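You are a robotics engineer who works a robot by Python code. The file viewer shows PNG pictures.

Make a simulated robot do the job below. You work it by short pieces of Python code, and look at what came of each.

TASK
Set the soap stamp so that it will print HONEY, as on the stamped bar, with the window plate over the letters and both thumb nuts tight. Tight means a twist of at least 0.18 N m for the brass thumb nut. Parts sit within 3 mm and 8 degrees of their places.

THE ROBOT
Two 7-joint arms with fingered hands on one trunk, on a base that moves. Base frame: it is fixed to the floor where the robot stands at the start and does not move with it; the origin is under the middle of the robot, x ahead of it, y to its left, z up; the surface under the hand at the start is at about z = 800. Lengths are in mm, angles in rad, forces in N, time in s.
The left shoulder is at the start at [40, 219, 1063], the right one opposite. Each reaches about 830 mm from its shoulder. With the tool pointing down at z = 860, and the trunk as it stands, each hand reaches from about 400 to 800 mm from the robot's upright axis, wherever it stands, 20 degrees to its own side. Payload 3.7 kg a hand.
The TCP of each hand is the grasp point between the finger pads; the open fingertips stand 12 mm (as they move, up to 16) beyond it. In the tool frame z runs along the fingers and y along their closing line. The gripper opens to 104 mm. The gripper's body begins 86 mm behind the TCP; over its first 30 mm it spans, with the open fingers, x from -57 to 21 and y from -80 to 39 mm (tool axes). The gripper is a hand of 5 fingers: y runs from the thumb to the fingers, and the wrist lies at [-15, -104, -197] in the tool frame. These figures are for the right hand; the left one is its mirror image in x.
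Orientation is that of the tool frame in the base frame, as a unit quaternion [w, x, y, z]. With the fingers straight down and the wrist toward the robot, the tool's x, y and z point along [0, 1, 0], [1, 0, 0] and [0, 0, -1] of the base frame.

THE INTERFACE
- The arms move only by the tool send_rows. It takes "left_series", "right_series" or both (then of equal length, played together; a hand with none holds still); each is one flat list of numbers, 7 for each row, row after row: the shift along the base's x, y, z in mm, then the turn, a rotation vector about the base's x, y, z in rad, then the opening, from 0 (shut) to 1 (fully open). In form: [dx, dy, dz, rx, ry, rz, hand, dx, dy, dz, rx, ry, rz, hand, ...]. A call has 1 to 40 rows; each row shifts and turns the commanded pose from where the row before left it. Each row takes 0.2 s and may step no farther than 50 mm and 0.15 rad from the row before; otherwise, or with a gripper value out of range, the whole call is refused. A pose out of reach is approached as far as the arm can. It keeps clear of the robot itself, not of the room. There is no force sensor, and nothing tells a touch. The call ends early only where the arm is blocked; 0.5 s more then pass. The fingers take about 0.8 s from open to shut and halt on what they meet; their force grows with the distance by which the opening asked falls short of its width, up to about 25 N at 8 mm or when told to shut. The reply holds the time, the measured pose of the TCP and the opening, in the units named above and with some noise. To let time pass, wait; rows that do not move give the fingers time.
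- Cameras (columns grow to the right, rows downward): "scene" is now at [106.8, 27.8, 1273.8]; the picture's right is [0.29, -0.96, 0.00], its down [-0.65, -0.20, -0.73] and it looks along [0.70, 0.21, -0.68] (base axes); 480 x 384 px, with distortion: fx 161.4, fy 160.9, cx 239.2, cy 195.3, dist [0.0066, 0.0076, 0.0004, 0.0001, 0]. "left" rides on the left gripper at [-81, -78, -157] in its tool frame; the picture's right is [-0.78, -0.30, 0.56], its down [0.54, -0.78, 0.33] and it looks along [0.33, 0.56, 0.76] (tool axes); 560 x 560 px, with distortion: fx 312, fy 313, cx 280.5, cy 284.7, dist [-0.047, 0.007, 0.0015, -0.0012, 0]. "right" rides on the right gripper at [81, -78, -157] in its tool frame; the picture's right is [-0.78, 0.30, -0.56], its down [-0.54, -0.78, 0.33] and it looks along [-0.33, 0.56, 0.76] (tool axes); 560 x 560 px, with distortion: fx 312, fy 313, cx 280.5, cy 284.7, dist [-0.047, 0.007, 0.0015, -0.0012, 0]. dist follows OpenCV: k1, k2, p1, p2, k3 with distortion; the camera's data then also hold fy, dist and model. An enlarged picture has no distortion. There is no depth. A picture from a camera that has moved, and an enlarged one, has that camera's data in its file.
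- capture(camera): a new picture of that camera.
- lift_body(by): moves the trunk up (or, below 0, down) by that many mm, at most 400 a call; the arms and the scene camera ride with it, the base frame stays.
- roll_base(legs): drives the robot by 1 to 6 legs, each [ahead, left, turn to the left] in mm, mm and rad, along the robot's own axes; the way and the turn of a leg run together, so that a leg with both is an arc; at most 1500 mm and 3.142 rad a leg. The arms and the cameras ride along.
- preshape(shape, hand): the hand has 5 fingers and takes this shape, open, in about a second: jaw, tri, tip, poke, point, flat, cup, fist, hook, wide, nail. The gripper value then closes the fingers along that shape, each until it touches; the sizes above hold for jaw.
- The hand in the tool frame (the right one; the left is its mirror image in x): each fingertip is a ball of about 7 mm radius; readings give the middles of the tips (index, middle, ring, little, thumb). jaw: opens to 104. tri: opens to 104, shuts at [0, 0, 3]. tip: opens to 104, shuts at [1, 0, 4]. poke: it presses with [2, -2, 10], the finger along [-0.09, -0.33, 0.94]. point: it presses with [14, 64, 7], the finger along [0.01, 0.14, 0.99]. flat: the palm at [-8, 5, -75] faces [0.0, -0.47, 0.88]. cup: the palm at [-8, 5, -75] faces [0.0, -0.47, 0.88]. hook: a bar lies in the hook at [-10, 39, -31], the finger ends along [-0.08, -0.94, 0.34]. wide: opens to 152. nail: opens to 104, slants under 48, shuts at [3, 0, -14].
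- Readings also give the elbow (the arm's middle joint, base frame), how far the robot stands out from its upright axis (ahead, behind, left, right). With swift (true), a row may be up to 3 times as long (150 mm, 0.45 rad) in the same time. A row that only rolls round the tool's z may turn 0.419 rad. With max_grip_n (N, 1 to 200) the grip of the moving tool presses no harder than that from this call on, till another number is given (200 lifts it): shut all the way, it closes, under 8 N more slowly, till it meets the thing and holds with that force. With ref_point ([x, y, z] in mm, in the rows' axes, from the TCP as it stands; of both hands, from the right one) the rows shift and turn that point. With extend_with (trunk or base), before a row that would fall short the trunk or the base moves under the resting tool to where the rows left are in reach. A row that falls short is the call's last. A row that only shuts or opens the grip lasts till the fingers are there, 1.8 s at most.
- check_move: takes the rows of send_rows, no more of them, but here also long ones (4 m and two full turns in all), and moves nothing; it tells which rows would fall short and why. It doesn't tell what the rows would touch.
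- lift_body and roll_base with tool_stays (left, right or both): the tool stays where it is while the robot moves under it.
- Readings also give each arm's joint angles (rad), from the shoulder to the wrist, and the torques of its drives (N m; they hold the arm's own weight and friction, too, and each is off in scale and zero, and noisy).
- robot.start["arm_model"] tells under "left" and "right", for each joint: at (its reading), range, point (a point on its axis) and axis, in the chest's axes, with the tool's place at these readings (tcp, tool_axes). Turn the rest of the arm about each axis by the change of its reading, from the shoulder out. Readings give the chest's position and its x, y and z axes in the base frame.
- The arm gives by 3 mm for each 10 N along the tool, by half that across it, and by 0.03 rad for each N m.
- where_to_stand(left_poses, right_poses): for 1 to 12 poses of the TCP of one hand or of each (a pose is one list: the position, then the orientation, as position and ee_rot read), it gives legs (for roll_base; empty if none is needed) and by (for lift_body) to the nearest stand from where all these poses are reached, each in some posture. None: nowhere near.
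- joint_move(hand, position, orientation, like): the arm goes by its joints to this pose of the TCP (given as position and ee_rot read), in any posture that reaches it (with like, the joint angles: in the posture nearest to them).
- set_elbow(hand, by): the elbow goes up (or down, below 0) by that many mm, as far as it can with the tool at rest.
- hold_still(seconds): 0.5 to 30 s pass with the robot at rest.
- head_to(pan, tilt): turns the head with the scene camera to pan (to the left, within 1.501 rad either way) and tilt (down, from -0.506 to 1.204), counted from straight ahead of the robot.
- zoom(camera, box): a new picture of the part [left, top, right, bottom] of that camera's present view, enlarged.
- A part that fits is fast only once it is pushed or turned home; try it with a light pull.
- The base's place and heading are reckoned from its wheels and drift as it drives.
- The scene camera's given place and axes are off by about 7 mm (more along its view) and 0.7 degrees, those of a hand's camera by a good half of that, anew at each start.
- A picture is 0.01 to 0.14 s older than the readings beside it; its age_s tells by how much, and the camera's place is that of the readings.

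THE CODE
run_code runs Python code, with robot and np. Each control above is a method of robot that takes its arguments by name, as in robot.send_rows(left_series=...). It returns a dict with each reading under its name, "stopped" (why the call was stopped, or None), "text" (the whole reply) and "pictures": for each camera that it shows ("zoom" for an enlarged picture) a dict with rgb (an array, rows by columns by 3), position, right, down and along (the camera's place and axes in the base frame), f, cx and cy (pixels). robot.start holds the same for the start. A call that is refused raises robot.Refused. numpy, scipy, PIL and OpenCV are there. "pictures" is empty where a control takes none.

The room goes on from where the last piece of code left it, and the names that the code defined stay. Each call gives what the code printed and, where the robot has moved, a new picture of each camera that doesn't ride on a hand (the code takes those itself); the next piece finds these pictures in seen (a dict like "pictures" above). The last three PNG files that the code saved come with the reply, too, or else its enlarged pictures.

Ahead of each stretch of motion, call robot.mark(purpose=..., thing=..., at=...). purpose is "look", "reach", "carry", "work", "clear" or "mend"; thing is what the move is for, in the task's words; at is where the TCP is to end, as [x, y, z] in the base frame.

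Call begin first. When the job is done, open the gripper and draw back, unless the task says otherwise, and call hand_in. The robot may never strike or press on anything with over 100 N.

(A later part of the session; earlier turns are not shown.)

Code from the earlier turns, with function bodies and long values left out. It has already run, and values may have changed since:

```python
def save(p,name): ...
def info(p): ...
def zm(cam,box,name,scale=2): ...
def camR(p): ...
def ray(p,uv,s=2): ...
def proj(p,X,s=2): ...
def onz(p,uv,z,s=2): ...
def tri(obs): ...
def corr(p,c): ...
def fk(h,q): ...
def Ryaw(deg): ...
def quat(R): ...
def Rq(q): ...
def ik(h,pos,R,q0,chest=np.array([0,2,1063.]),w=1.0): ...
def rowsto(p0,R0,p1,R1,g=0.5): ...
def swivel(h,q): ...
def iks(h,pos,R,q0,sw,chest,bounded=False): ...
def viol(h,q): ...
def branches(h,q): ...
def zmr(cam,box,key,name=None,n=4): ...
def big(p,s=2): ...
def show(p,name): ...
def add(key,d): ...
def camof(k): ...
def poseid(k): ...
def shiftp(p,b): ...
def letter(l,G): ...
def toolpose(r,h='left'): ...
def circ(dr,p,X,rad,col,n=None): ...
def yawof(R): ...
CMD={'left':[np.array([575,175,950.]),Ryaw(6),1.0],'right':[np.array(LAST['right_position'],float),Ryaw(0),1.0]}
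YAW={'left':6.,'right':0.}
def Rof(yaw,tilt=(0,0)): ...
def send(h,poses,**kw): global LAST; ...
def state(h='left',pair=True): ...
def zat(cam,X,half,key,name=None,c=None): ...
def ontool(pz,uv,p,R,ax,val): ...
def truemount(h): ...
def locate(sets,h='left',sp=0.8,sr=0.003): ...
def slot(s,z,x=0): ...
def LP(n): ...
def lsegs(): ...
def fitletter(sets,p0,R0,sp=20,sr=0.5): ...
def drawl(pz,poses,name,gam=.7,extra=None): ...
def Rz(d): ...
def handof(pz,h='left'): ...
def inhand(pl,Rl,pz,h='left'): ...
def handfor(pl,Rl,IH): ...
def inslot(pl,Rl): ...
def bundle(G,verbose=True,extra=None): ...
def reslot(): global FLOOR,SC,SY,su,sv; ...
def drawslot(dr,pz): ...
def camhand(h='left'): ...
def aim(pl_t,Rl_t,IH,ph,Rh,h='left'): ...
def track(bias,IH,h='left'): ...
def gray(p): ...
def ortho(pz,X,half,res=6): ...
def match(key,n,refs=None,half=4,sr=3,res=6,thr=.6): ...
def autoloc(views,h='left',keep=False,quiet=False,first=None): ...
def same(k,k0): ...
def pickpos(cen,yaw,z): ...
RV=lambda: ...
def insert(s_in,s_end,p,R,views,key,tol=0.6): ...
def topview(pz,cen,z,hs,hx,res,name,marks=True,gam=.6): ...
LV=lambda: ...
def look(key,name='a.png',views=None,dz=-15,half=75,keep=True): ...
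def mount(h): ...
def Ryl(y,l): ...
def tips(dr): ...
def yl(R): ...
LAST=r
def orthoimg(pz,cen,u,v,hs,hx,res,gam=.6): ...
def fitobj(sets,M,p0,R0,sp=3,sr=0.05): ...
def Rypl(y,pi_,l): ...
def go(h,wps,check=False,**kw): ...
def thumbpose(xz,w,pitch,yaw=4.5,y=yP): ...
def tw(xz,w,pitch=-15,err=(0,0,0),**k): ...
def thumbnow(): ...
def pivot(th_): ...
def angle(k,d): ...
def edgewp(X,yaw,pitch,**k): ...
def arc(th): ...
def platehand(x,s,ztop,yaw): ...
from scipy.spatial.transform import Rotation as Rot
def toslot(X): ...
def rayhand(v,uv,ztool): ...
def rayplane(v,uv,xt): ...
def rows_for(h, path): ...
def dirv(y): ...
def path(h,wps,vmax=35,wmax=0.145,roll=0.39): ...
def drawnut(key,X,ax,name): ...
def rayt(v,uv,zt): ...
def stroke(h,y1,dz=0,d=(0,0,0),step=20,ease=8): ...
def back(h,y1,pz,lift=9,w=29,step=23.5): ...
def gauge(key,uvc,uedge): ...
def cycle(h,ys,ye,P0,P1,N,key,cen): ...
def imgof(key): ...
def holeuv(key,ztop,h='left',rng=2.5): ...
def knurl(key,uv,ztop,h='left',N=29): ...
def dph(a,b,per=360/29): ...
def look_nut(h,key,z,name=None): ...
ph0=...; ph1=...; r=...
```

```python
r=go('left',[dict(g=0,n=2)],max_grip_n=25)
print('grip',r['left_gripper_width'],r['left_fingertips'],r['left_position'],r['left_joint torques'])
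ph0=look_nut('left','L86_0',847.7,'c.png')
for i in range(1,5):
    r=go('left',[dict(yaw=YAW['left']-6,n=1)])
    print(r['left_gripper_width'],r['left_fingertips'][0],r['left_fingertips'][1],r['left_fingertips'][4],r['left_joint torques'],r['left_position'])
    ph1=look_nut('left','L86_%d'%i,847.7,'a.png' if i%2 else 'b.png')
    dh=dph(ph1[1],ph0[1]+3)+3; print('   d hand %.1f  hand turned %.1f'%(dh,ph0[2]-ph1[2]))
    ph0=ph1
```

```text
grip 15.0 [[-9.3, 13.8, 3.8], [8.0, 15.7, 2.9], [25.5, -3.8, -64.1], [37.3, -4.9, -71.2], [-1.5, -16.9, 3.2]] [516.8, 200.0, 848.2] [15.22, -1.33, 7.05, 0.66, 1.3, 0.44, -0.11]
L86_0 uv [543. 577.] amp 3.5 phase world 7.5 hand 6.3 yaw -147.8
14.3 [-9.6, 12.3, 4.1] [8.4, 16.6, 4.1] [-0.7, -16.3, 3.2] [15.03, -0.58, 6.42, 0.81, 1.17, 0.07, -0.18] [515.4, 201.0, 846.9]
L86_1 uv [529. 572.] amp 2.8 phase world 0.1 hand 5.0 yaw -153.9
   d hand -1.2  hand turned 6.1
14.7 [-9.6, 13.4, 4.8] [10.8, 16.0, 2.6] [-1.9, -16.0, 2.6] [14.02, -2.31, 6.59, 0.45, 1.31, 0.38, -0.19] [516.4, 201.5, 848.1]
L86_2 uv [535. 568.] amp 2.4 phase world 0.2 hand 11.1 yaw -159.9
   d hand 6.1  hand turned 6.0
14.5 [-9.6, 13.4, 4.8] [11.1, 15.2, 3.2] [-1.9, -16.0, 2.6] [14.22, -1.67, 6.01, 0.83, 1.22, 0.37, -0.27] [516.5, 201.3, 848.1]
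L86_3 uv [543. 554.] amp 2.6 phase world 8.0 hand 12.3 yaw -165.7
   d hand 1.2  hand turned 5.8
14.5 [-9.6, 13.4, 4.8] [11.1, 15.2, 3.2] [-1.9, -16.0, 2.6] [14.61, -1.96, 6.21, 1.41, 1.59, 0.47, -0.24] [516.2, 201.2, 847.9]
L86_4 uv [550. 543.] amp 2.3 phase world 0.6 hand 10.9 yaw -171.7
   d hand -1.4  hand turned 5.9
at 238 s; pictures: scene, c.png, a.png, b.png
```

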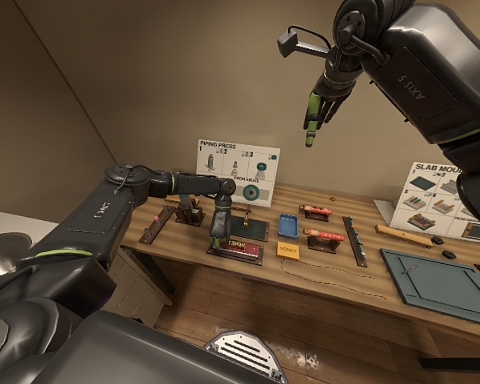

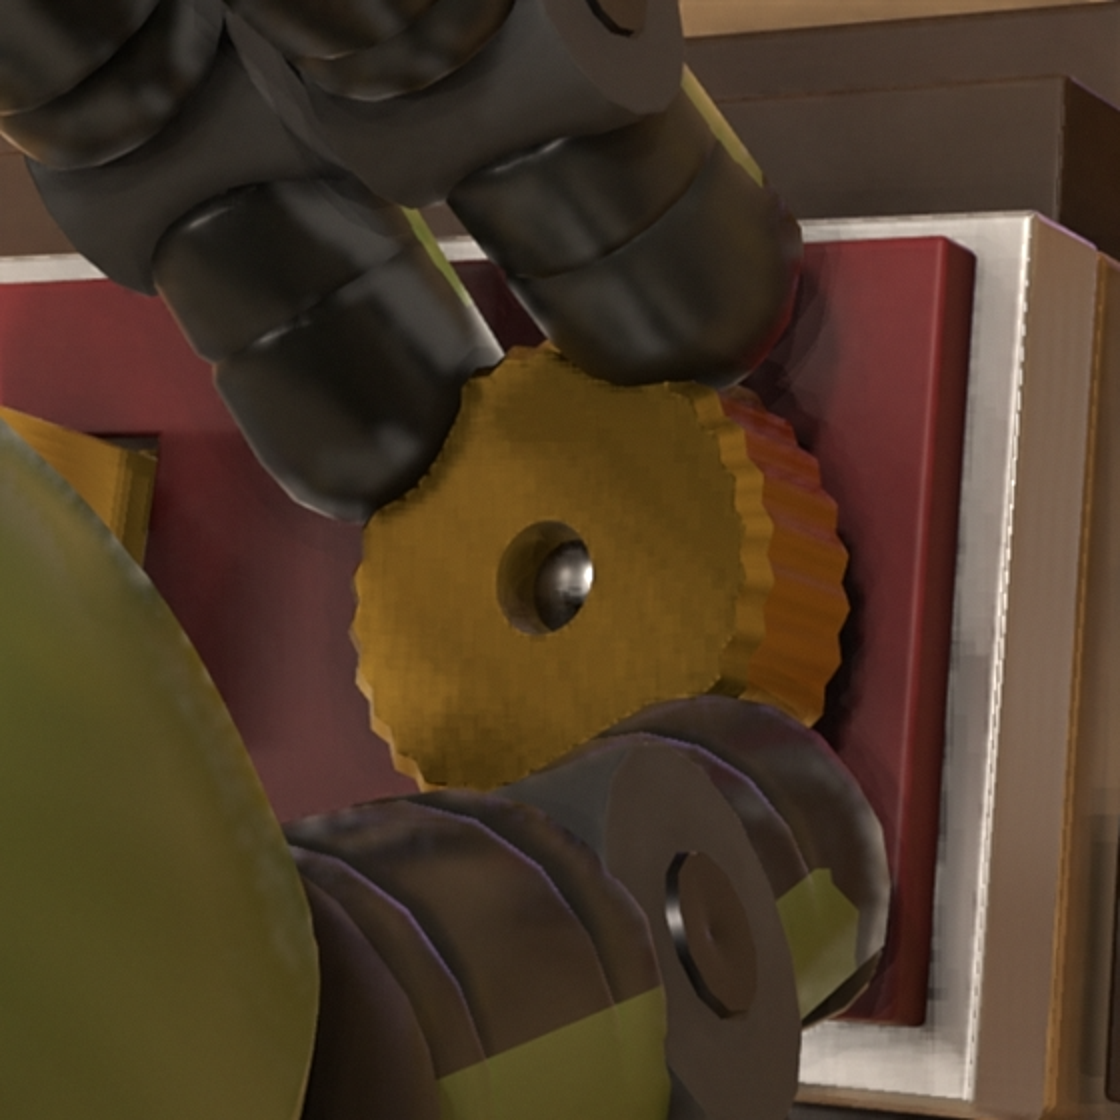

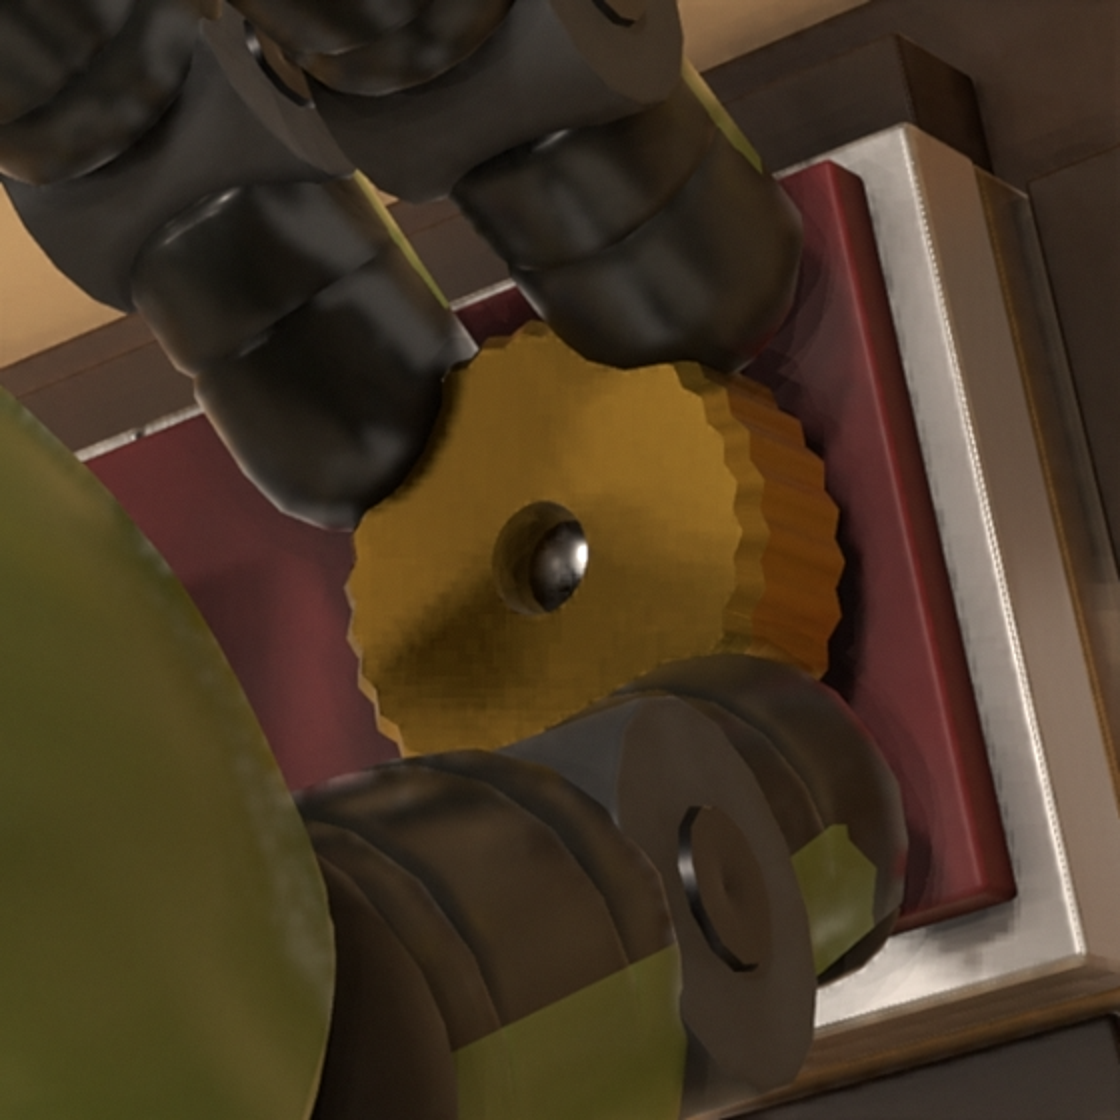

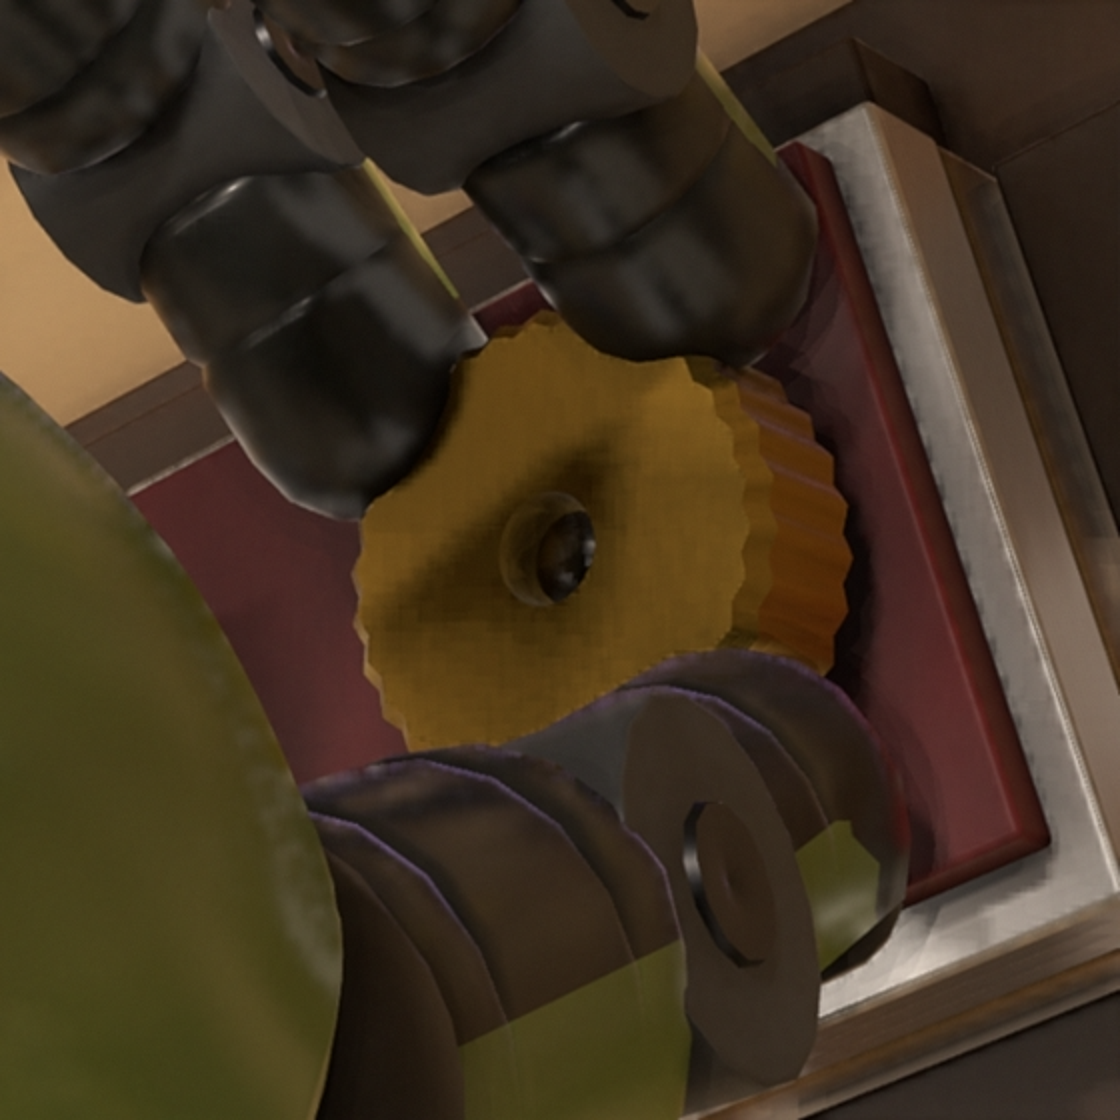

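```python
def jac(h,q):
    m=robot.start['arm_model'][h]; Rm=np.eye(3); t=np.zeros(3); ax=[];pt=[]
    for i in range(7):
        a=Rm@np.array(m['axis'][i]); p_=Rm@np.array(m['point'][i])+t; ax.append(a/np.linalg.norm(a)); pt.append(p_)
        Ri=Rot.from_rotvec(ax[-1]*(q[i]-m['at'][i])).as_matrix(); Rm=Ri@Rm; t=Ri@(t-p_)+p_
    tcp=Rm@np.array(m['tcp'])+t+[0,0,-4]
    return np.array([np.r_[np.cross(a,(tcp-p_)/1000),a] for a,p_ in zip(ax,pt)])
def wrench(h,q,dt,sd=(.45,.45,.35,.45,.17,.17,.055)):
    J=jac(h,q); A=J[:,[0,1,2,5]]/np.array(sd)[:,None]; Cv=np.linalg.inv(A.T@A); w=Cv@A.T@(np.array(dt)/sd)
    print('F',np.round(w[:3],1),'Tz %.2f'%w[3],'sd',np.round(np.sqrt(np.diag(Cv)),2),'res',np.round(np.array(dt)/sd-A@w,1)); return w
q=LAST['left_joint angles']; print(q); print(np.round(jac('left',q),3))
base=np.mean([[15.62,-0.58,5.41,0.38,0.69,-0.22,0.04],[15.16,-0.4,5.37,-0.58,0.67,-0.41,0.05],[15.31,0.08,5.33,-0.35,0.83,-0.4,-0.05],[16.23,-0.57,5.63,-0.02,0.82,-0.43,0.05],[15.43,0.24,5.71,-0.8,0.28,-0.61,0.06]],0)
for t in ([14.02,-2.31,6.59,0.45,1.31,0.38,-0.19],[14.22,-1.67,6.01,0.83,1.22,0.37,-0.27],[14.61,-1.96,6.21,1.41,1.59,0.47,-0.24]): wrench('left',q,np.array(t)-base)
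for t in ([15.62,-0.58,5.41,0.38,0.69,-0.22,0.04],[15.43,0.24,5.71,-0.8,0.28,-0.61,0.06],[15.31,0.08,5.33,-0.35,0.83,-0.4,-0.05]): wrench('left',q,np.array(t)-base)
knurl('L86_4',(547,549),847.7); knurl('L86_3',(541,558),847.7)
```

```text
[1.464, 0.564, -1.934, 1.332, 2.082, -1.571, -2.325]
[[ 0.36 -0.    0.37  0.   -1.   -0.  ]
 [ 0.02  0.41 -0.    0.1  -0.    0.99]
 [ 0.19 -0.27  0.21 -0.84 -0.54  0.09]
 [-0.25 -0.18  0.02 -0.29  0.3  -0.91]
 [-0.13 -0.17  0.07 -0.65  0.64  0.42]
 [ 0.15 -0.14 -0.08 -0.48 -0.76  0.44]
 [-0.02  0.04  0.01  0.6   0.08  0.8 ]]
F [-0.3 -5.  -2.7] Tz -0.03 sd [0.61 0.55 0.85 0.07] res [-0.9 -0.   1.2 -0.5 -0.3 -0.4  0. ]
F [-0.4 -4.3 -3. ] Tz -0.14 sd [0.61 0.55 0.85 0.07] res [-0.2  1.   0.3  0.4  0.2  0.3 -0.2]
F [-0.9 -5.4 -2.2] Tz -0.08 sd [0.61 0.55 0.85 0.07] res [ 0.4  1.3 -0.3  1.   0.3  0.6 -0.2]
F [-0.  -0.7 -0.5] Tz 0.03 sd [0.61 0.55 0.85 0.07] res [ 0.6 -0.2 -0.4  1.2 -0.4  0.3  0.2]
F [0.6 1.3 0.2] Tz -0.02 sd [0.61 0.55 0.85 0.07] res [-0.9 -0.1  1.2 -0.3 -0.4 -0.4  0.1]
F [-0.4 -0.2 -0.3] Tz -0.07 sd [0.61 0.55 0.85 0.07] res [ 0.   1.1 -0.2 -0.6  0.8  0.3 -0.4]
L86_4 uv [547 549] amp 2.3 phase world 2.1 hand 12.4 yaw -171.7
L86_3 uv [541 558] amp 2.5 phase world 8.8 hand 0.7 yaw -165.7
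at 238 s; pictures: none, as the robot has not moved
```

```python
ph0=knurl('L86_4',(547,549),847.7); nslip=0
for i in range(5,10):
    r=go('left',[dict(yaw=YAW['left']-9,n=1)])
    print(r['left_gripper_width'],r['left_fingertips'][0],r['left_fingertips'][1],r['left_fingertips'][4],r['left_joint torques'],r['left_position'])
    ph1=look_nut('left','L86_%d'%i,847.7,['a.png','b.png','c.png'][i%3])
    dh=dph(ph1[1],ph0[1]+4.5)+4.5; print('   d hand %.1f  hand turned %.1f'%(dh,ph0[2]-ph1[2]))
    wrench('left',r['left_joint angles'],np.array(r['left_joint torques'])-base)
    ph0=ph1
    nslip=nslip+1 if dh>6 else 0
    if nslip>=2: break
```

```text
L86_4 uv [547 549] amp 2.3 phase world 2.1 hand 12.4 yaw -171.7
14.5 [-8.3, 11.7, 4.0] [10.0, 15.7, 2.6] [-1.0, -16.0, 2.7] [14.47, -2.48, 6.28, 0.94, 1.35, 0.49, -0.31] [516.6, 201.4, 847.9]
L86_5 uv [521. 516.] amp 2.5 phase world 10.7 hand 5.1 yaw 179.4
   d hand 5.2  hand turned -351.0
F [-0.3 -5.2 -2.7] Tz -0.16 sd [0.62 0.54 0.85 0.07] res [ 0.1  0.1 -0.   0.3 -0.1  0.1  0. ]
14.2 [-10.0, 11.7, 4.2] [9.4, 16.3, 3.1] [-0.2, -16.3, 2.6] [13.62, -3.13, 6.18, 0.98, 1.59, 0.35, -0.35] [516.6, 201.2, 847.9]
L86_6 uv [544. 528.] amp 2.2 phase world 2.3 hand 5.5 yaw 170.5
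   d hand 0.4  hand turned 8.8
F [-1.9 -5.6 -3. ] Tz -0.19 sd [0.62 0.54 0.86 0.07] res [-0.3 -0.8  0.2 -0.6 -0.2 -0.4  0.1]
14.2 [-10.0, 11.7, 4.2] [9.4, 16.3, 3.1] [-0.2, -16.3, 2.6] [13.51, -2.39, 5.64, 0.49, 1.39, -0.02, -0.24] [516.7, 201.2, 847.8]
L86_7 uv [523. 526.] amp 1.9 phase world 7.1 hand 7.4 yaw 161.1
   d hand 1.8  hand turned 9.4
F [-2.4 -3.5 -2.7] Tz -0.14 sd [0.62 0.54 0.87 0.07] res [-0.4 -1.2  0.1 -1.1 -0.1 -0.6  0.1]
14.2 [-10.0, 11.7, 4.2] [8.4, 14.9, 2.5] [-2.0, -14.8, 3.4] [13.34, -1.94, 5.5, 1.7, 1.54, -0.24, -0.35] [517.4, 200.6, 847.0]
L86_8 uv [528. 550.] amp 1.4 phase world 3.3 hand 12.3 yaw 152.3
   d hand 4.9  hand turned 8.8
F [-3.9 -3.1 -2. ] Tz -0.28 sd [0.62 0.54 0.88 0.07] res [-0.2 -0.2  0.2  0.6 -0.4 -0.1  0.2]
14.2 [-10.0, 11.7, 4.2] [9.1, 16.4, 2.4] [-0.5, -15.7, 2.7] [13.66, -2.14, 5.03, 1.75, 1.52, -0.3, -0.36] [517.6, 199.4, 848.0]
L86_9 uv [514. 546.] amp 1.5 phase world 3.0 hand 8.5 yaw 143.5
   d hand 8.6  hand turned 8.9
F [-4.1 -2.6 -1.7] Tz -0.31 sd [0.62 0.55 0.88 0.07] res [ 0.5 -1.1 -0.8  0.8 -0.4 -0.   0.3]
at 241 s; pictures: scene, b.png, c.png, a.png
```

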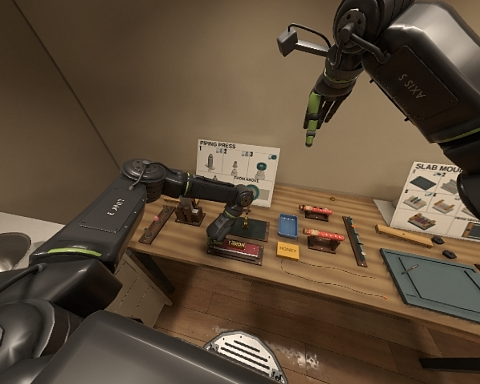

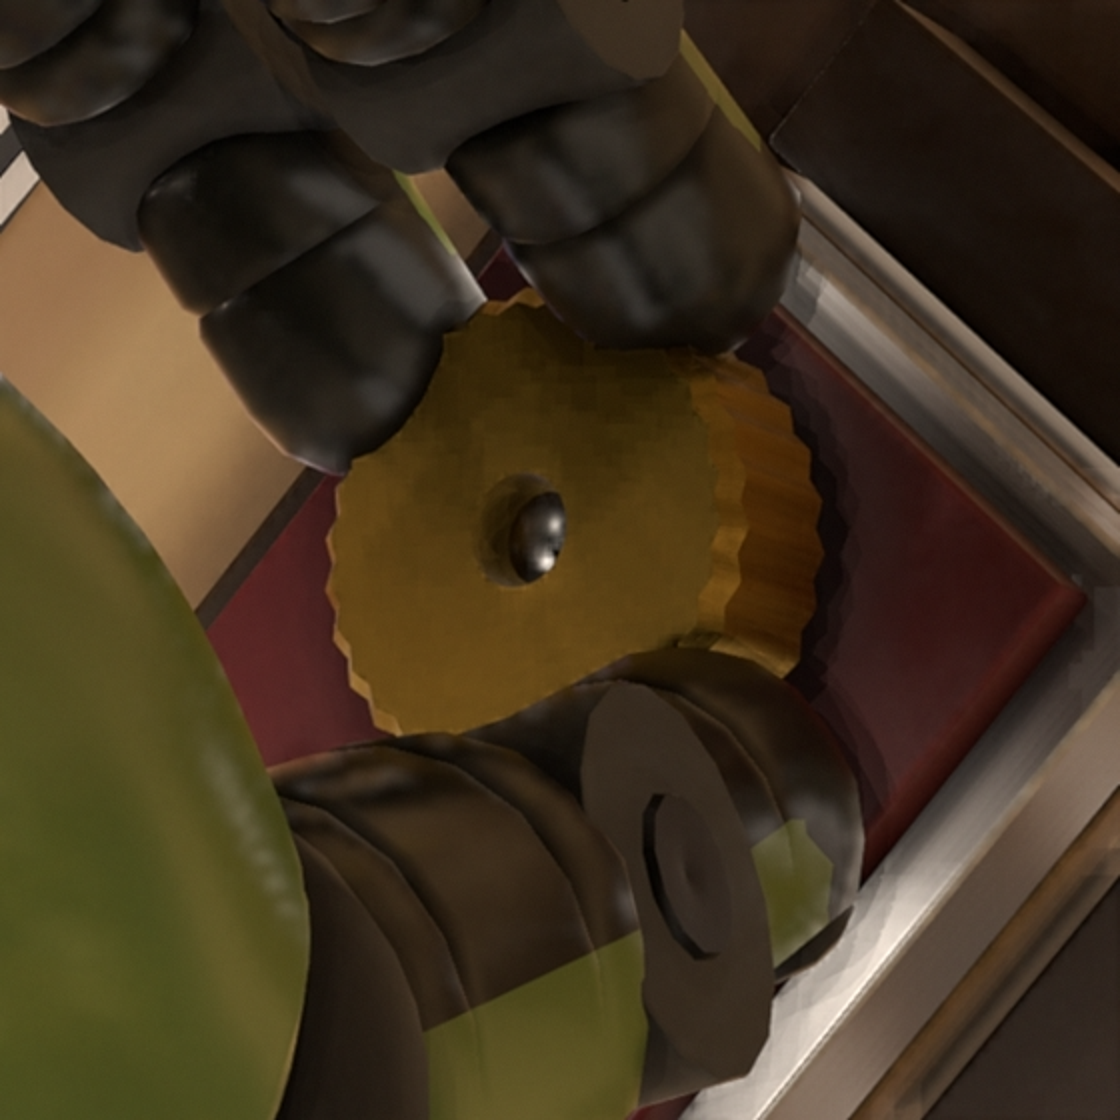

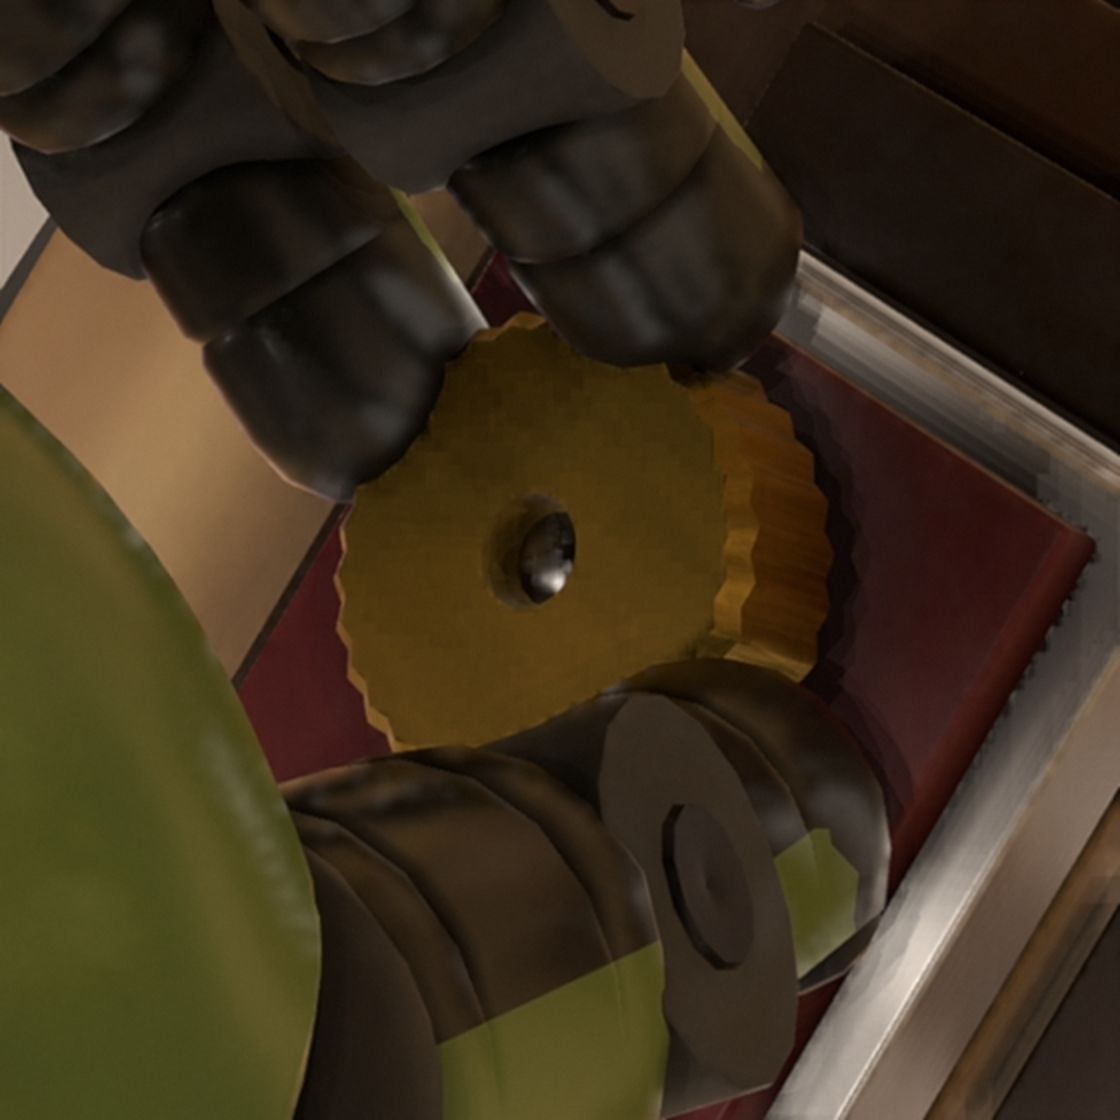

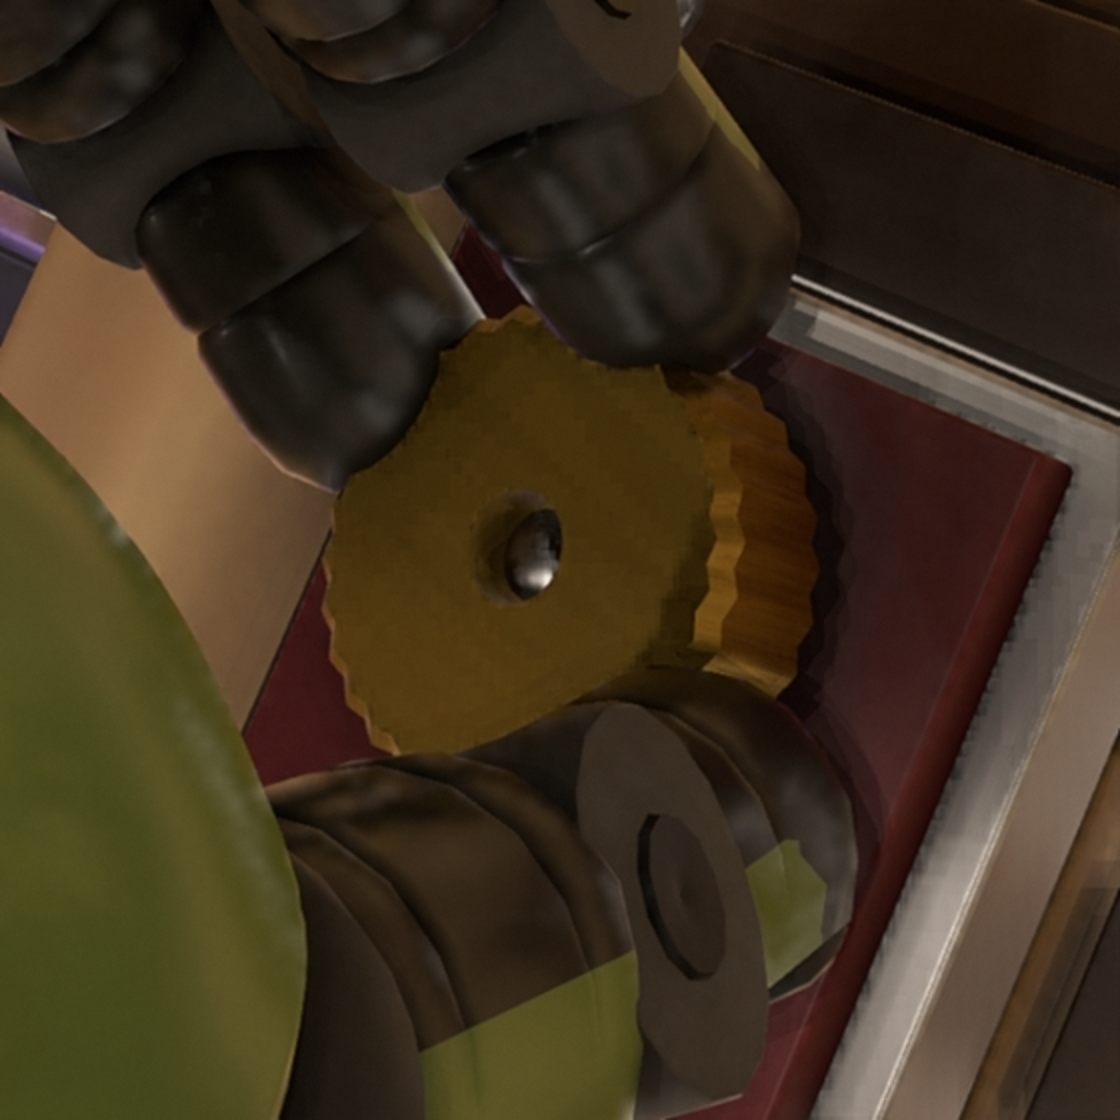

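```python
print(LAST['left_joint angles'])
r=go('left',[dict(yaw=YAW['left']-6,n=1)])
print(r['left_gripper_width'],r['left_fingertips'][0],r['left_fingertips'][1],r['left_fingertips'][4],r['left_joint torques'],r['left_position'],r['left_joint angles'])
tl=np.array(r['left_joint torques']); q=r['left_joint angles']
ph1=look_nut('left','L86_10',847.7,'a.png')
dh=dph(ph1[1],ph0[1]+3)+3; print('   d hand %.1f  hand turned %.1f'%(dh,ph0[2]-ph1[2]))
robot.mark(purpose='clear',thing='brass thumb nut on the left stud',at=[515.0,197.6,846.8])
r=go('left',[dict(g=27/104,n=1)])
print(r['left_gripper_width'],r['left_joint torques'],r['left_position'])
wrench('left',q,tl-np.array(r['left_joint torques']))
ph2=look_nut('left','L86_11',847.7,'b.png')
```

```text
[1.51, 0.442, -2.002, 1.445, 1.796, -1.716, -2.8]
14.2 [-9.0, 11.9, 3.5] [9.1, 16.4, 2.4] [-0.5, -15.7, 2.7] [13.3, -2.13, 5.18, 1.06, 1.56, -0.62, -0.3] [517.7, 199.2, 848.4] [1.553, 0.431, -2.044, 1.492, 1.782, -1.703, -2.862]
L86_10 uv [537. 548.] amp 1.9 phase world 9.5 hand 8.7 yaw 137.3
   d hand 0.2  hand turned 6.2
27.7 [15.05, 0.1, 4.86, -0.26, 0.18, -0.69, 0.08] [515.9, 198.2, 847.6]
F [-5.  -3.8  0.1] Tz -0.20 sd [0.61 0.56 0.89 0.07] res [-0.1 -1.1 -0.4 -1.5  0.3 -0.4 -0.1]
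L86_11 uv [536. 552.] amp 2.0 phase world 10.6 hand 10.2 yaw 136.9
at 243 s; pictures: scene, a.png, b.png
```

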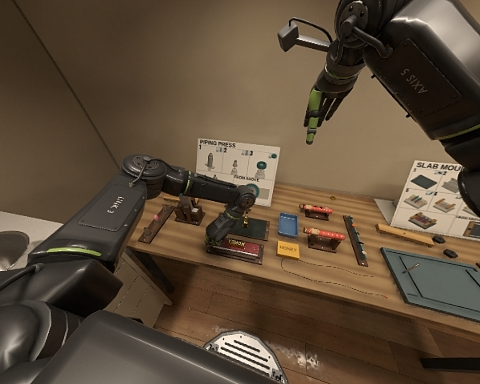

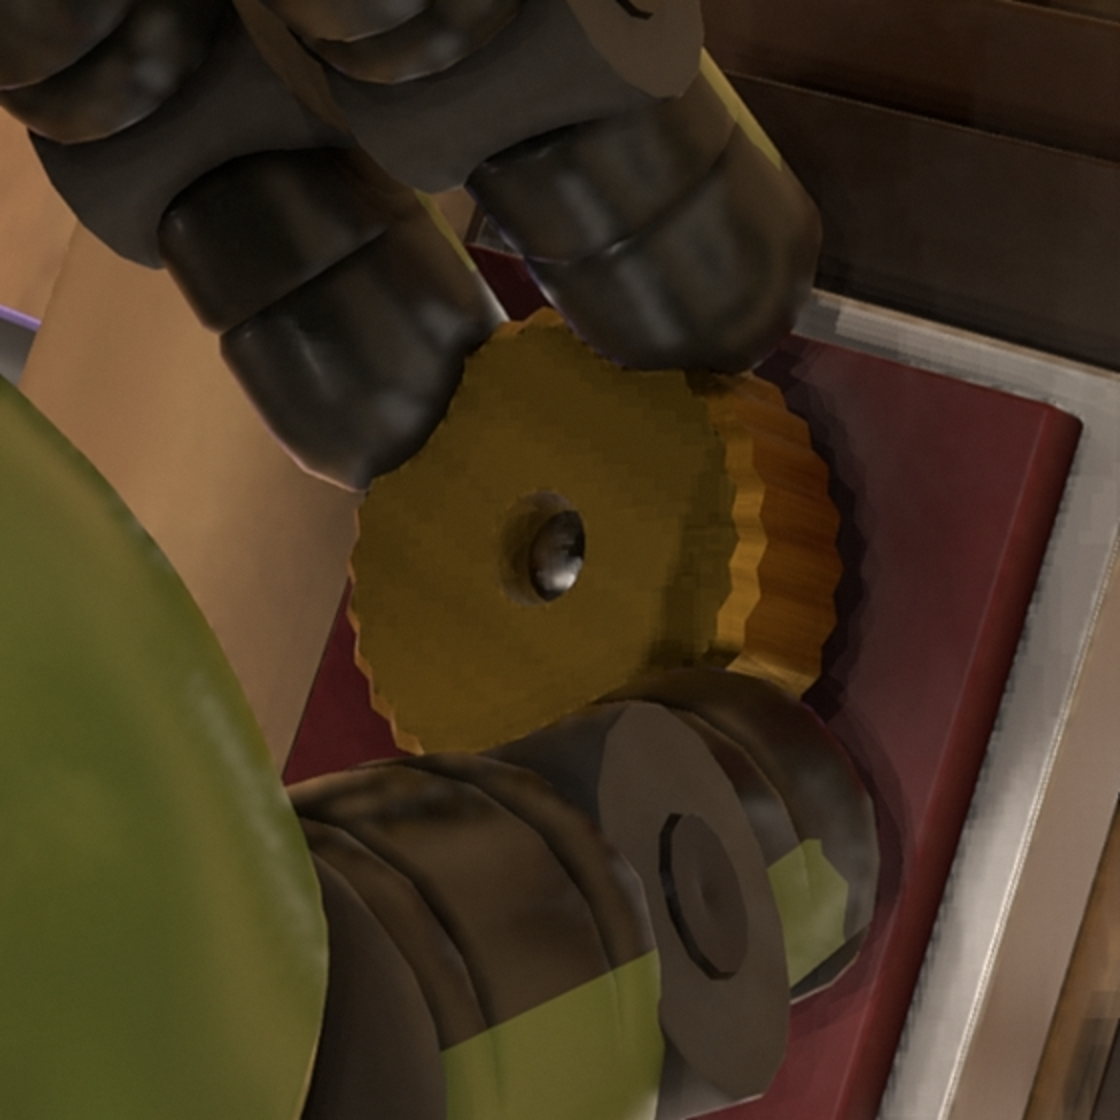

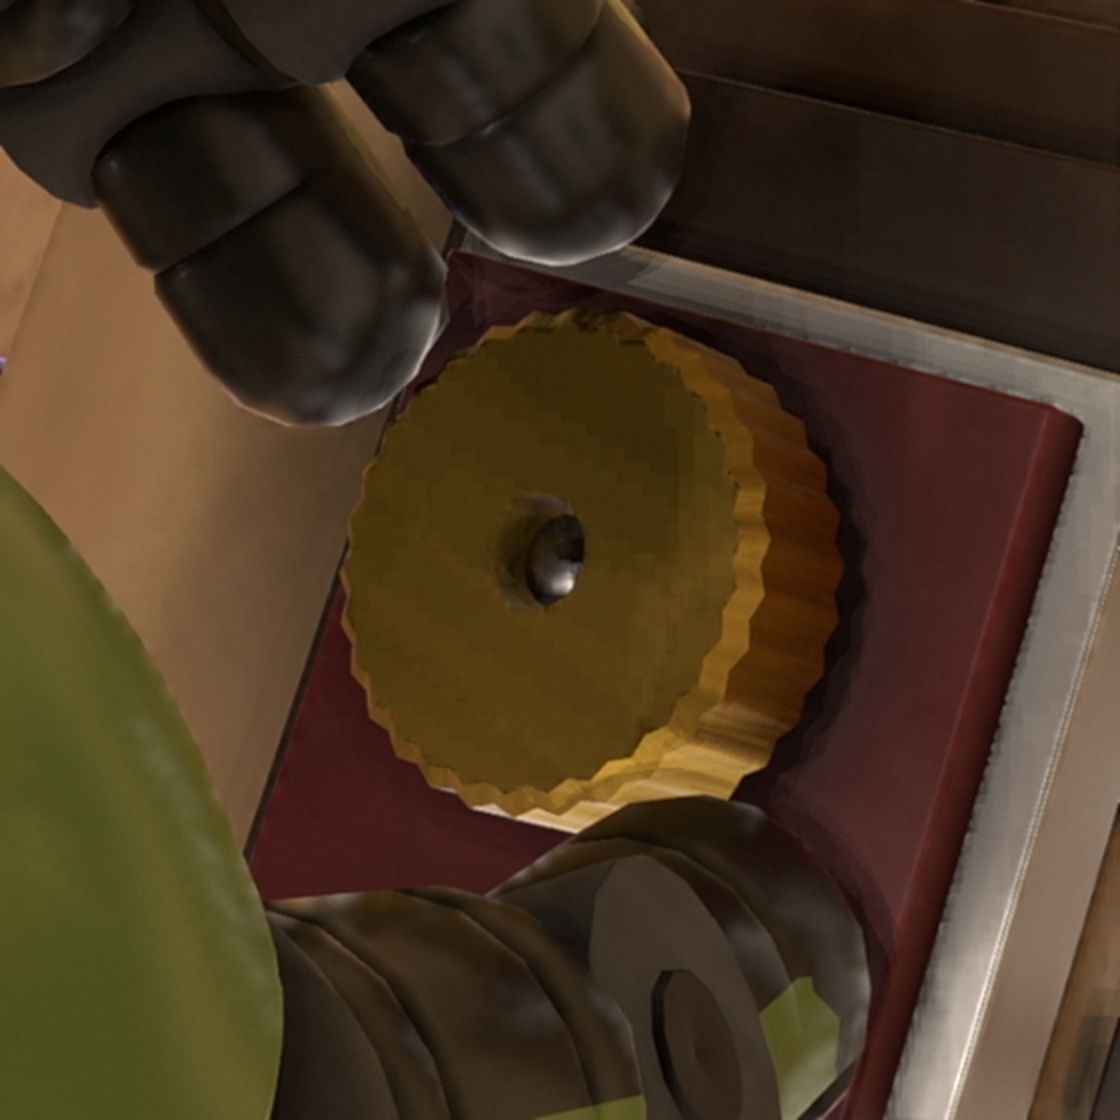

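```python
robot.mark(purpose='work',thing='brass thumb nut on the left stud',at=[515.0,197.6,846.6])
c=CMD['left'][0].copy()
r=go('left',[dict(yaw=-153,n=4),dict(p=c+np.array([-0.2,0.2,-0.3]),yaw=-145,n=1),dict(n=1)])
print('free',r['left_joint torques'],r['left_position']); tf0=np.array(r['left_joint torques'])
r=go('left',[dict(g=0,n=1)],max_grip_n=200)
print('grip',r['left_gripper_width'],r['left_fingertips'],r['left_position'],r['left_joint torques'])
ph0=look_nut('left','L87_0',847.7,'c.png'); nslip=0; LOG=[]
for i in range(1,9):
    r=go('left',[dict(yaw=YAW['left']-9,n=1)])
    print(r['left_gripper_width'],r['left_fingertips'][0],r['left_fingertips'][1],r['left_fingertips'][4],r['left_joint torques'],r['left_position'])
    ph1=look_nut('left','L87_%d'%i,847.7,['a.png','b.png'][i%2])
    dh=dph(ph1[1],ph0[1]+4.5)+4.5; print('   d hand %.1f'%(dh))
    wrench('left',r['left_joint angles'],np.array(r['left_joint torques'])-base); LOG.append((r['left_joint angles'],r['left_joint torques']))
    ph0=ph1
    nslip=nslip+1 if dh>6 else 0
    if nslip>=3: break
```

```text
free [15.02, 0.67, 5.66, -0.11, 0.66, -0.27, 0.0] [515.6, 198.6, 848.1]
grip 16.2 [[-10.0, 15.3, 3.4], [9.9, 16.2, 2.8], [25.0, -7.7, -59.8], [35.8, -7.3, -65.8], [-1.0, -16.1, 2.3]] [515.6, 200.3, 847.7] [14.89, -0.73, 5.95, 1.18, 1.42, -0.13, -0.04]
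L87_0 uv [550. 557.] amp 3.0 phase world 7.7 hand 3.7 yaw -145.0
15.4 [-9.1, 14.0, 3.2] [10.9, 15.2, 3.4] [-3.3, -15.5, 2.9] [14.61, -1.33, 6.01, 0.97, 1.39, 0.01, -0.07] [515.9, 200.4, 847.6]
L87_1 uv [523. 564.] amp 2.8 phase world 8.1 hand 0.5 yaw -153.8
   d hand 9.3
F [-1.1 -3.8 -1.2] Tz -0.00 sd [0.59 0.58 0.85 0.07] res [-0.2  1.1  0.3  0.5  0.2  0.3 -0.2]
15.2 [-9.4, 15.1, 4.4] [11.3, 13.9, 3.5] [-3.3, -15.5, 2.9] [13.59, -1.46, 5.46, 1.63, 1.55, -0.54, -0.05] [516.0, 199.8, 847.4]
L87_2 uv [544. 528.] amp 2.6 phase world 8.1 hand 9.6 yaw -162.8
   d hand 9.0
F [-3.9 -3.2 -1.1] Tz -0.07 sd [0.6  0.56 0.85 0.07] res [-0.4  0.5  0.6  0.5 -0.2  0.1  0. ]
15.1 [-9.4, 15.1, 4.4] [11.3, 13.9, 3.5] [-2.7, -15.0, 3.3] [14.86, -0.79, 5.27, 0.96, 1.27, -1.05, -0.13] [516.8, 198.7, 847.1]
L87_3 uv [524. 555.] amp 2.4 phase world 5.7 hand 3.4 yaw -171.5
   d hand 6.3
F [-3.5 -0.8  1.4] Tz -0.25 sd [0.61 0.55 0.85 0.07] res [ 0.1  0.2 -0.1 -0.1  0.2  0.1 -0.1]
at 248 s; pictures: scene, c.png, a.png, b.png
```

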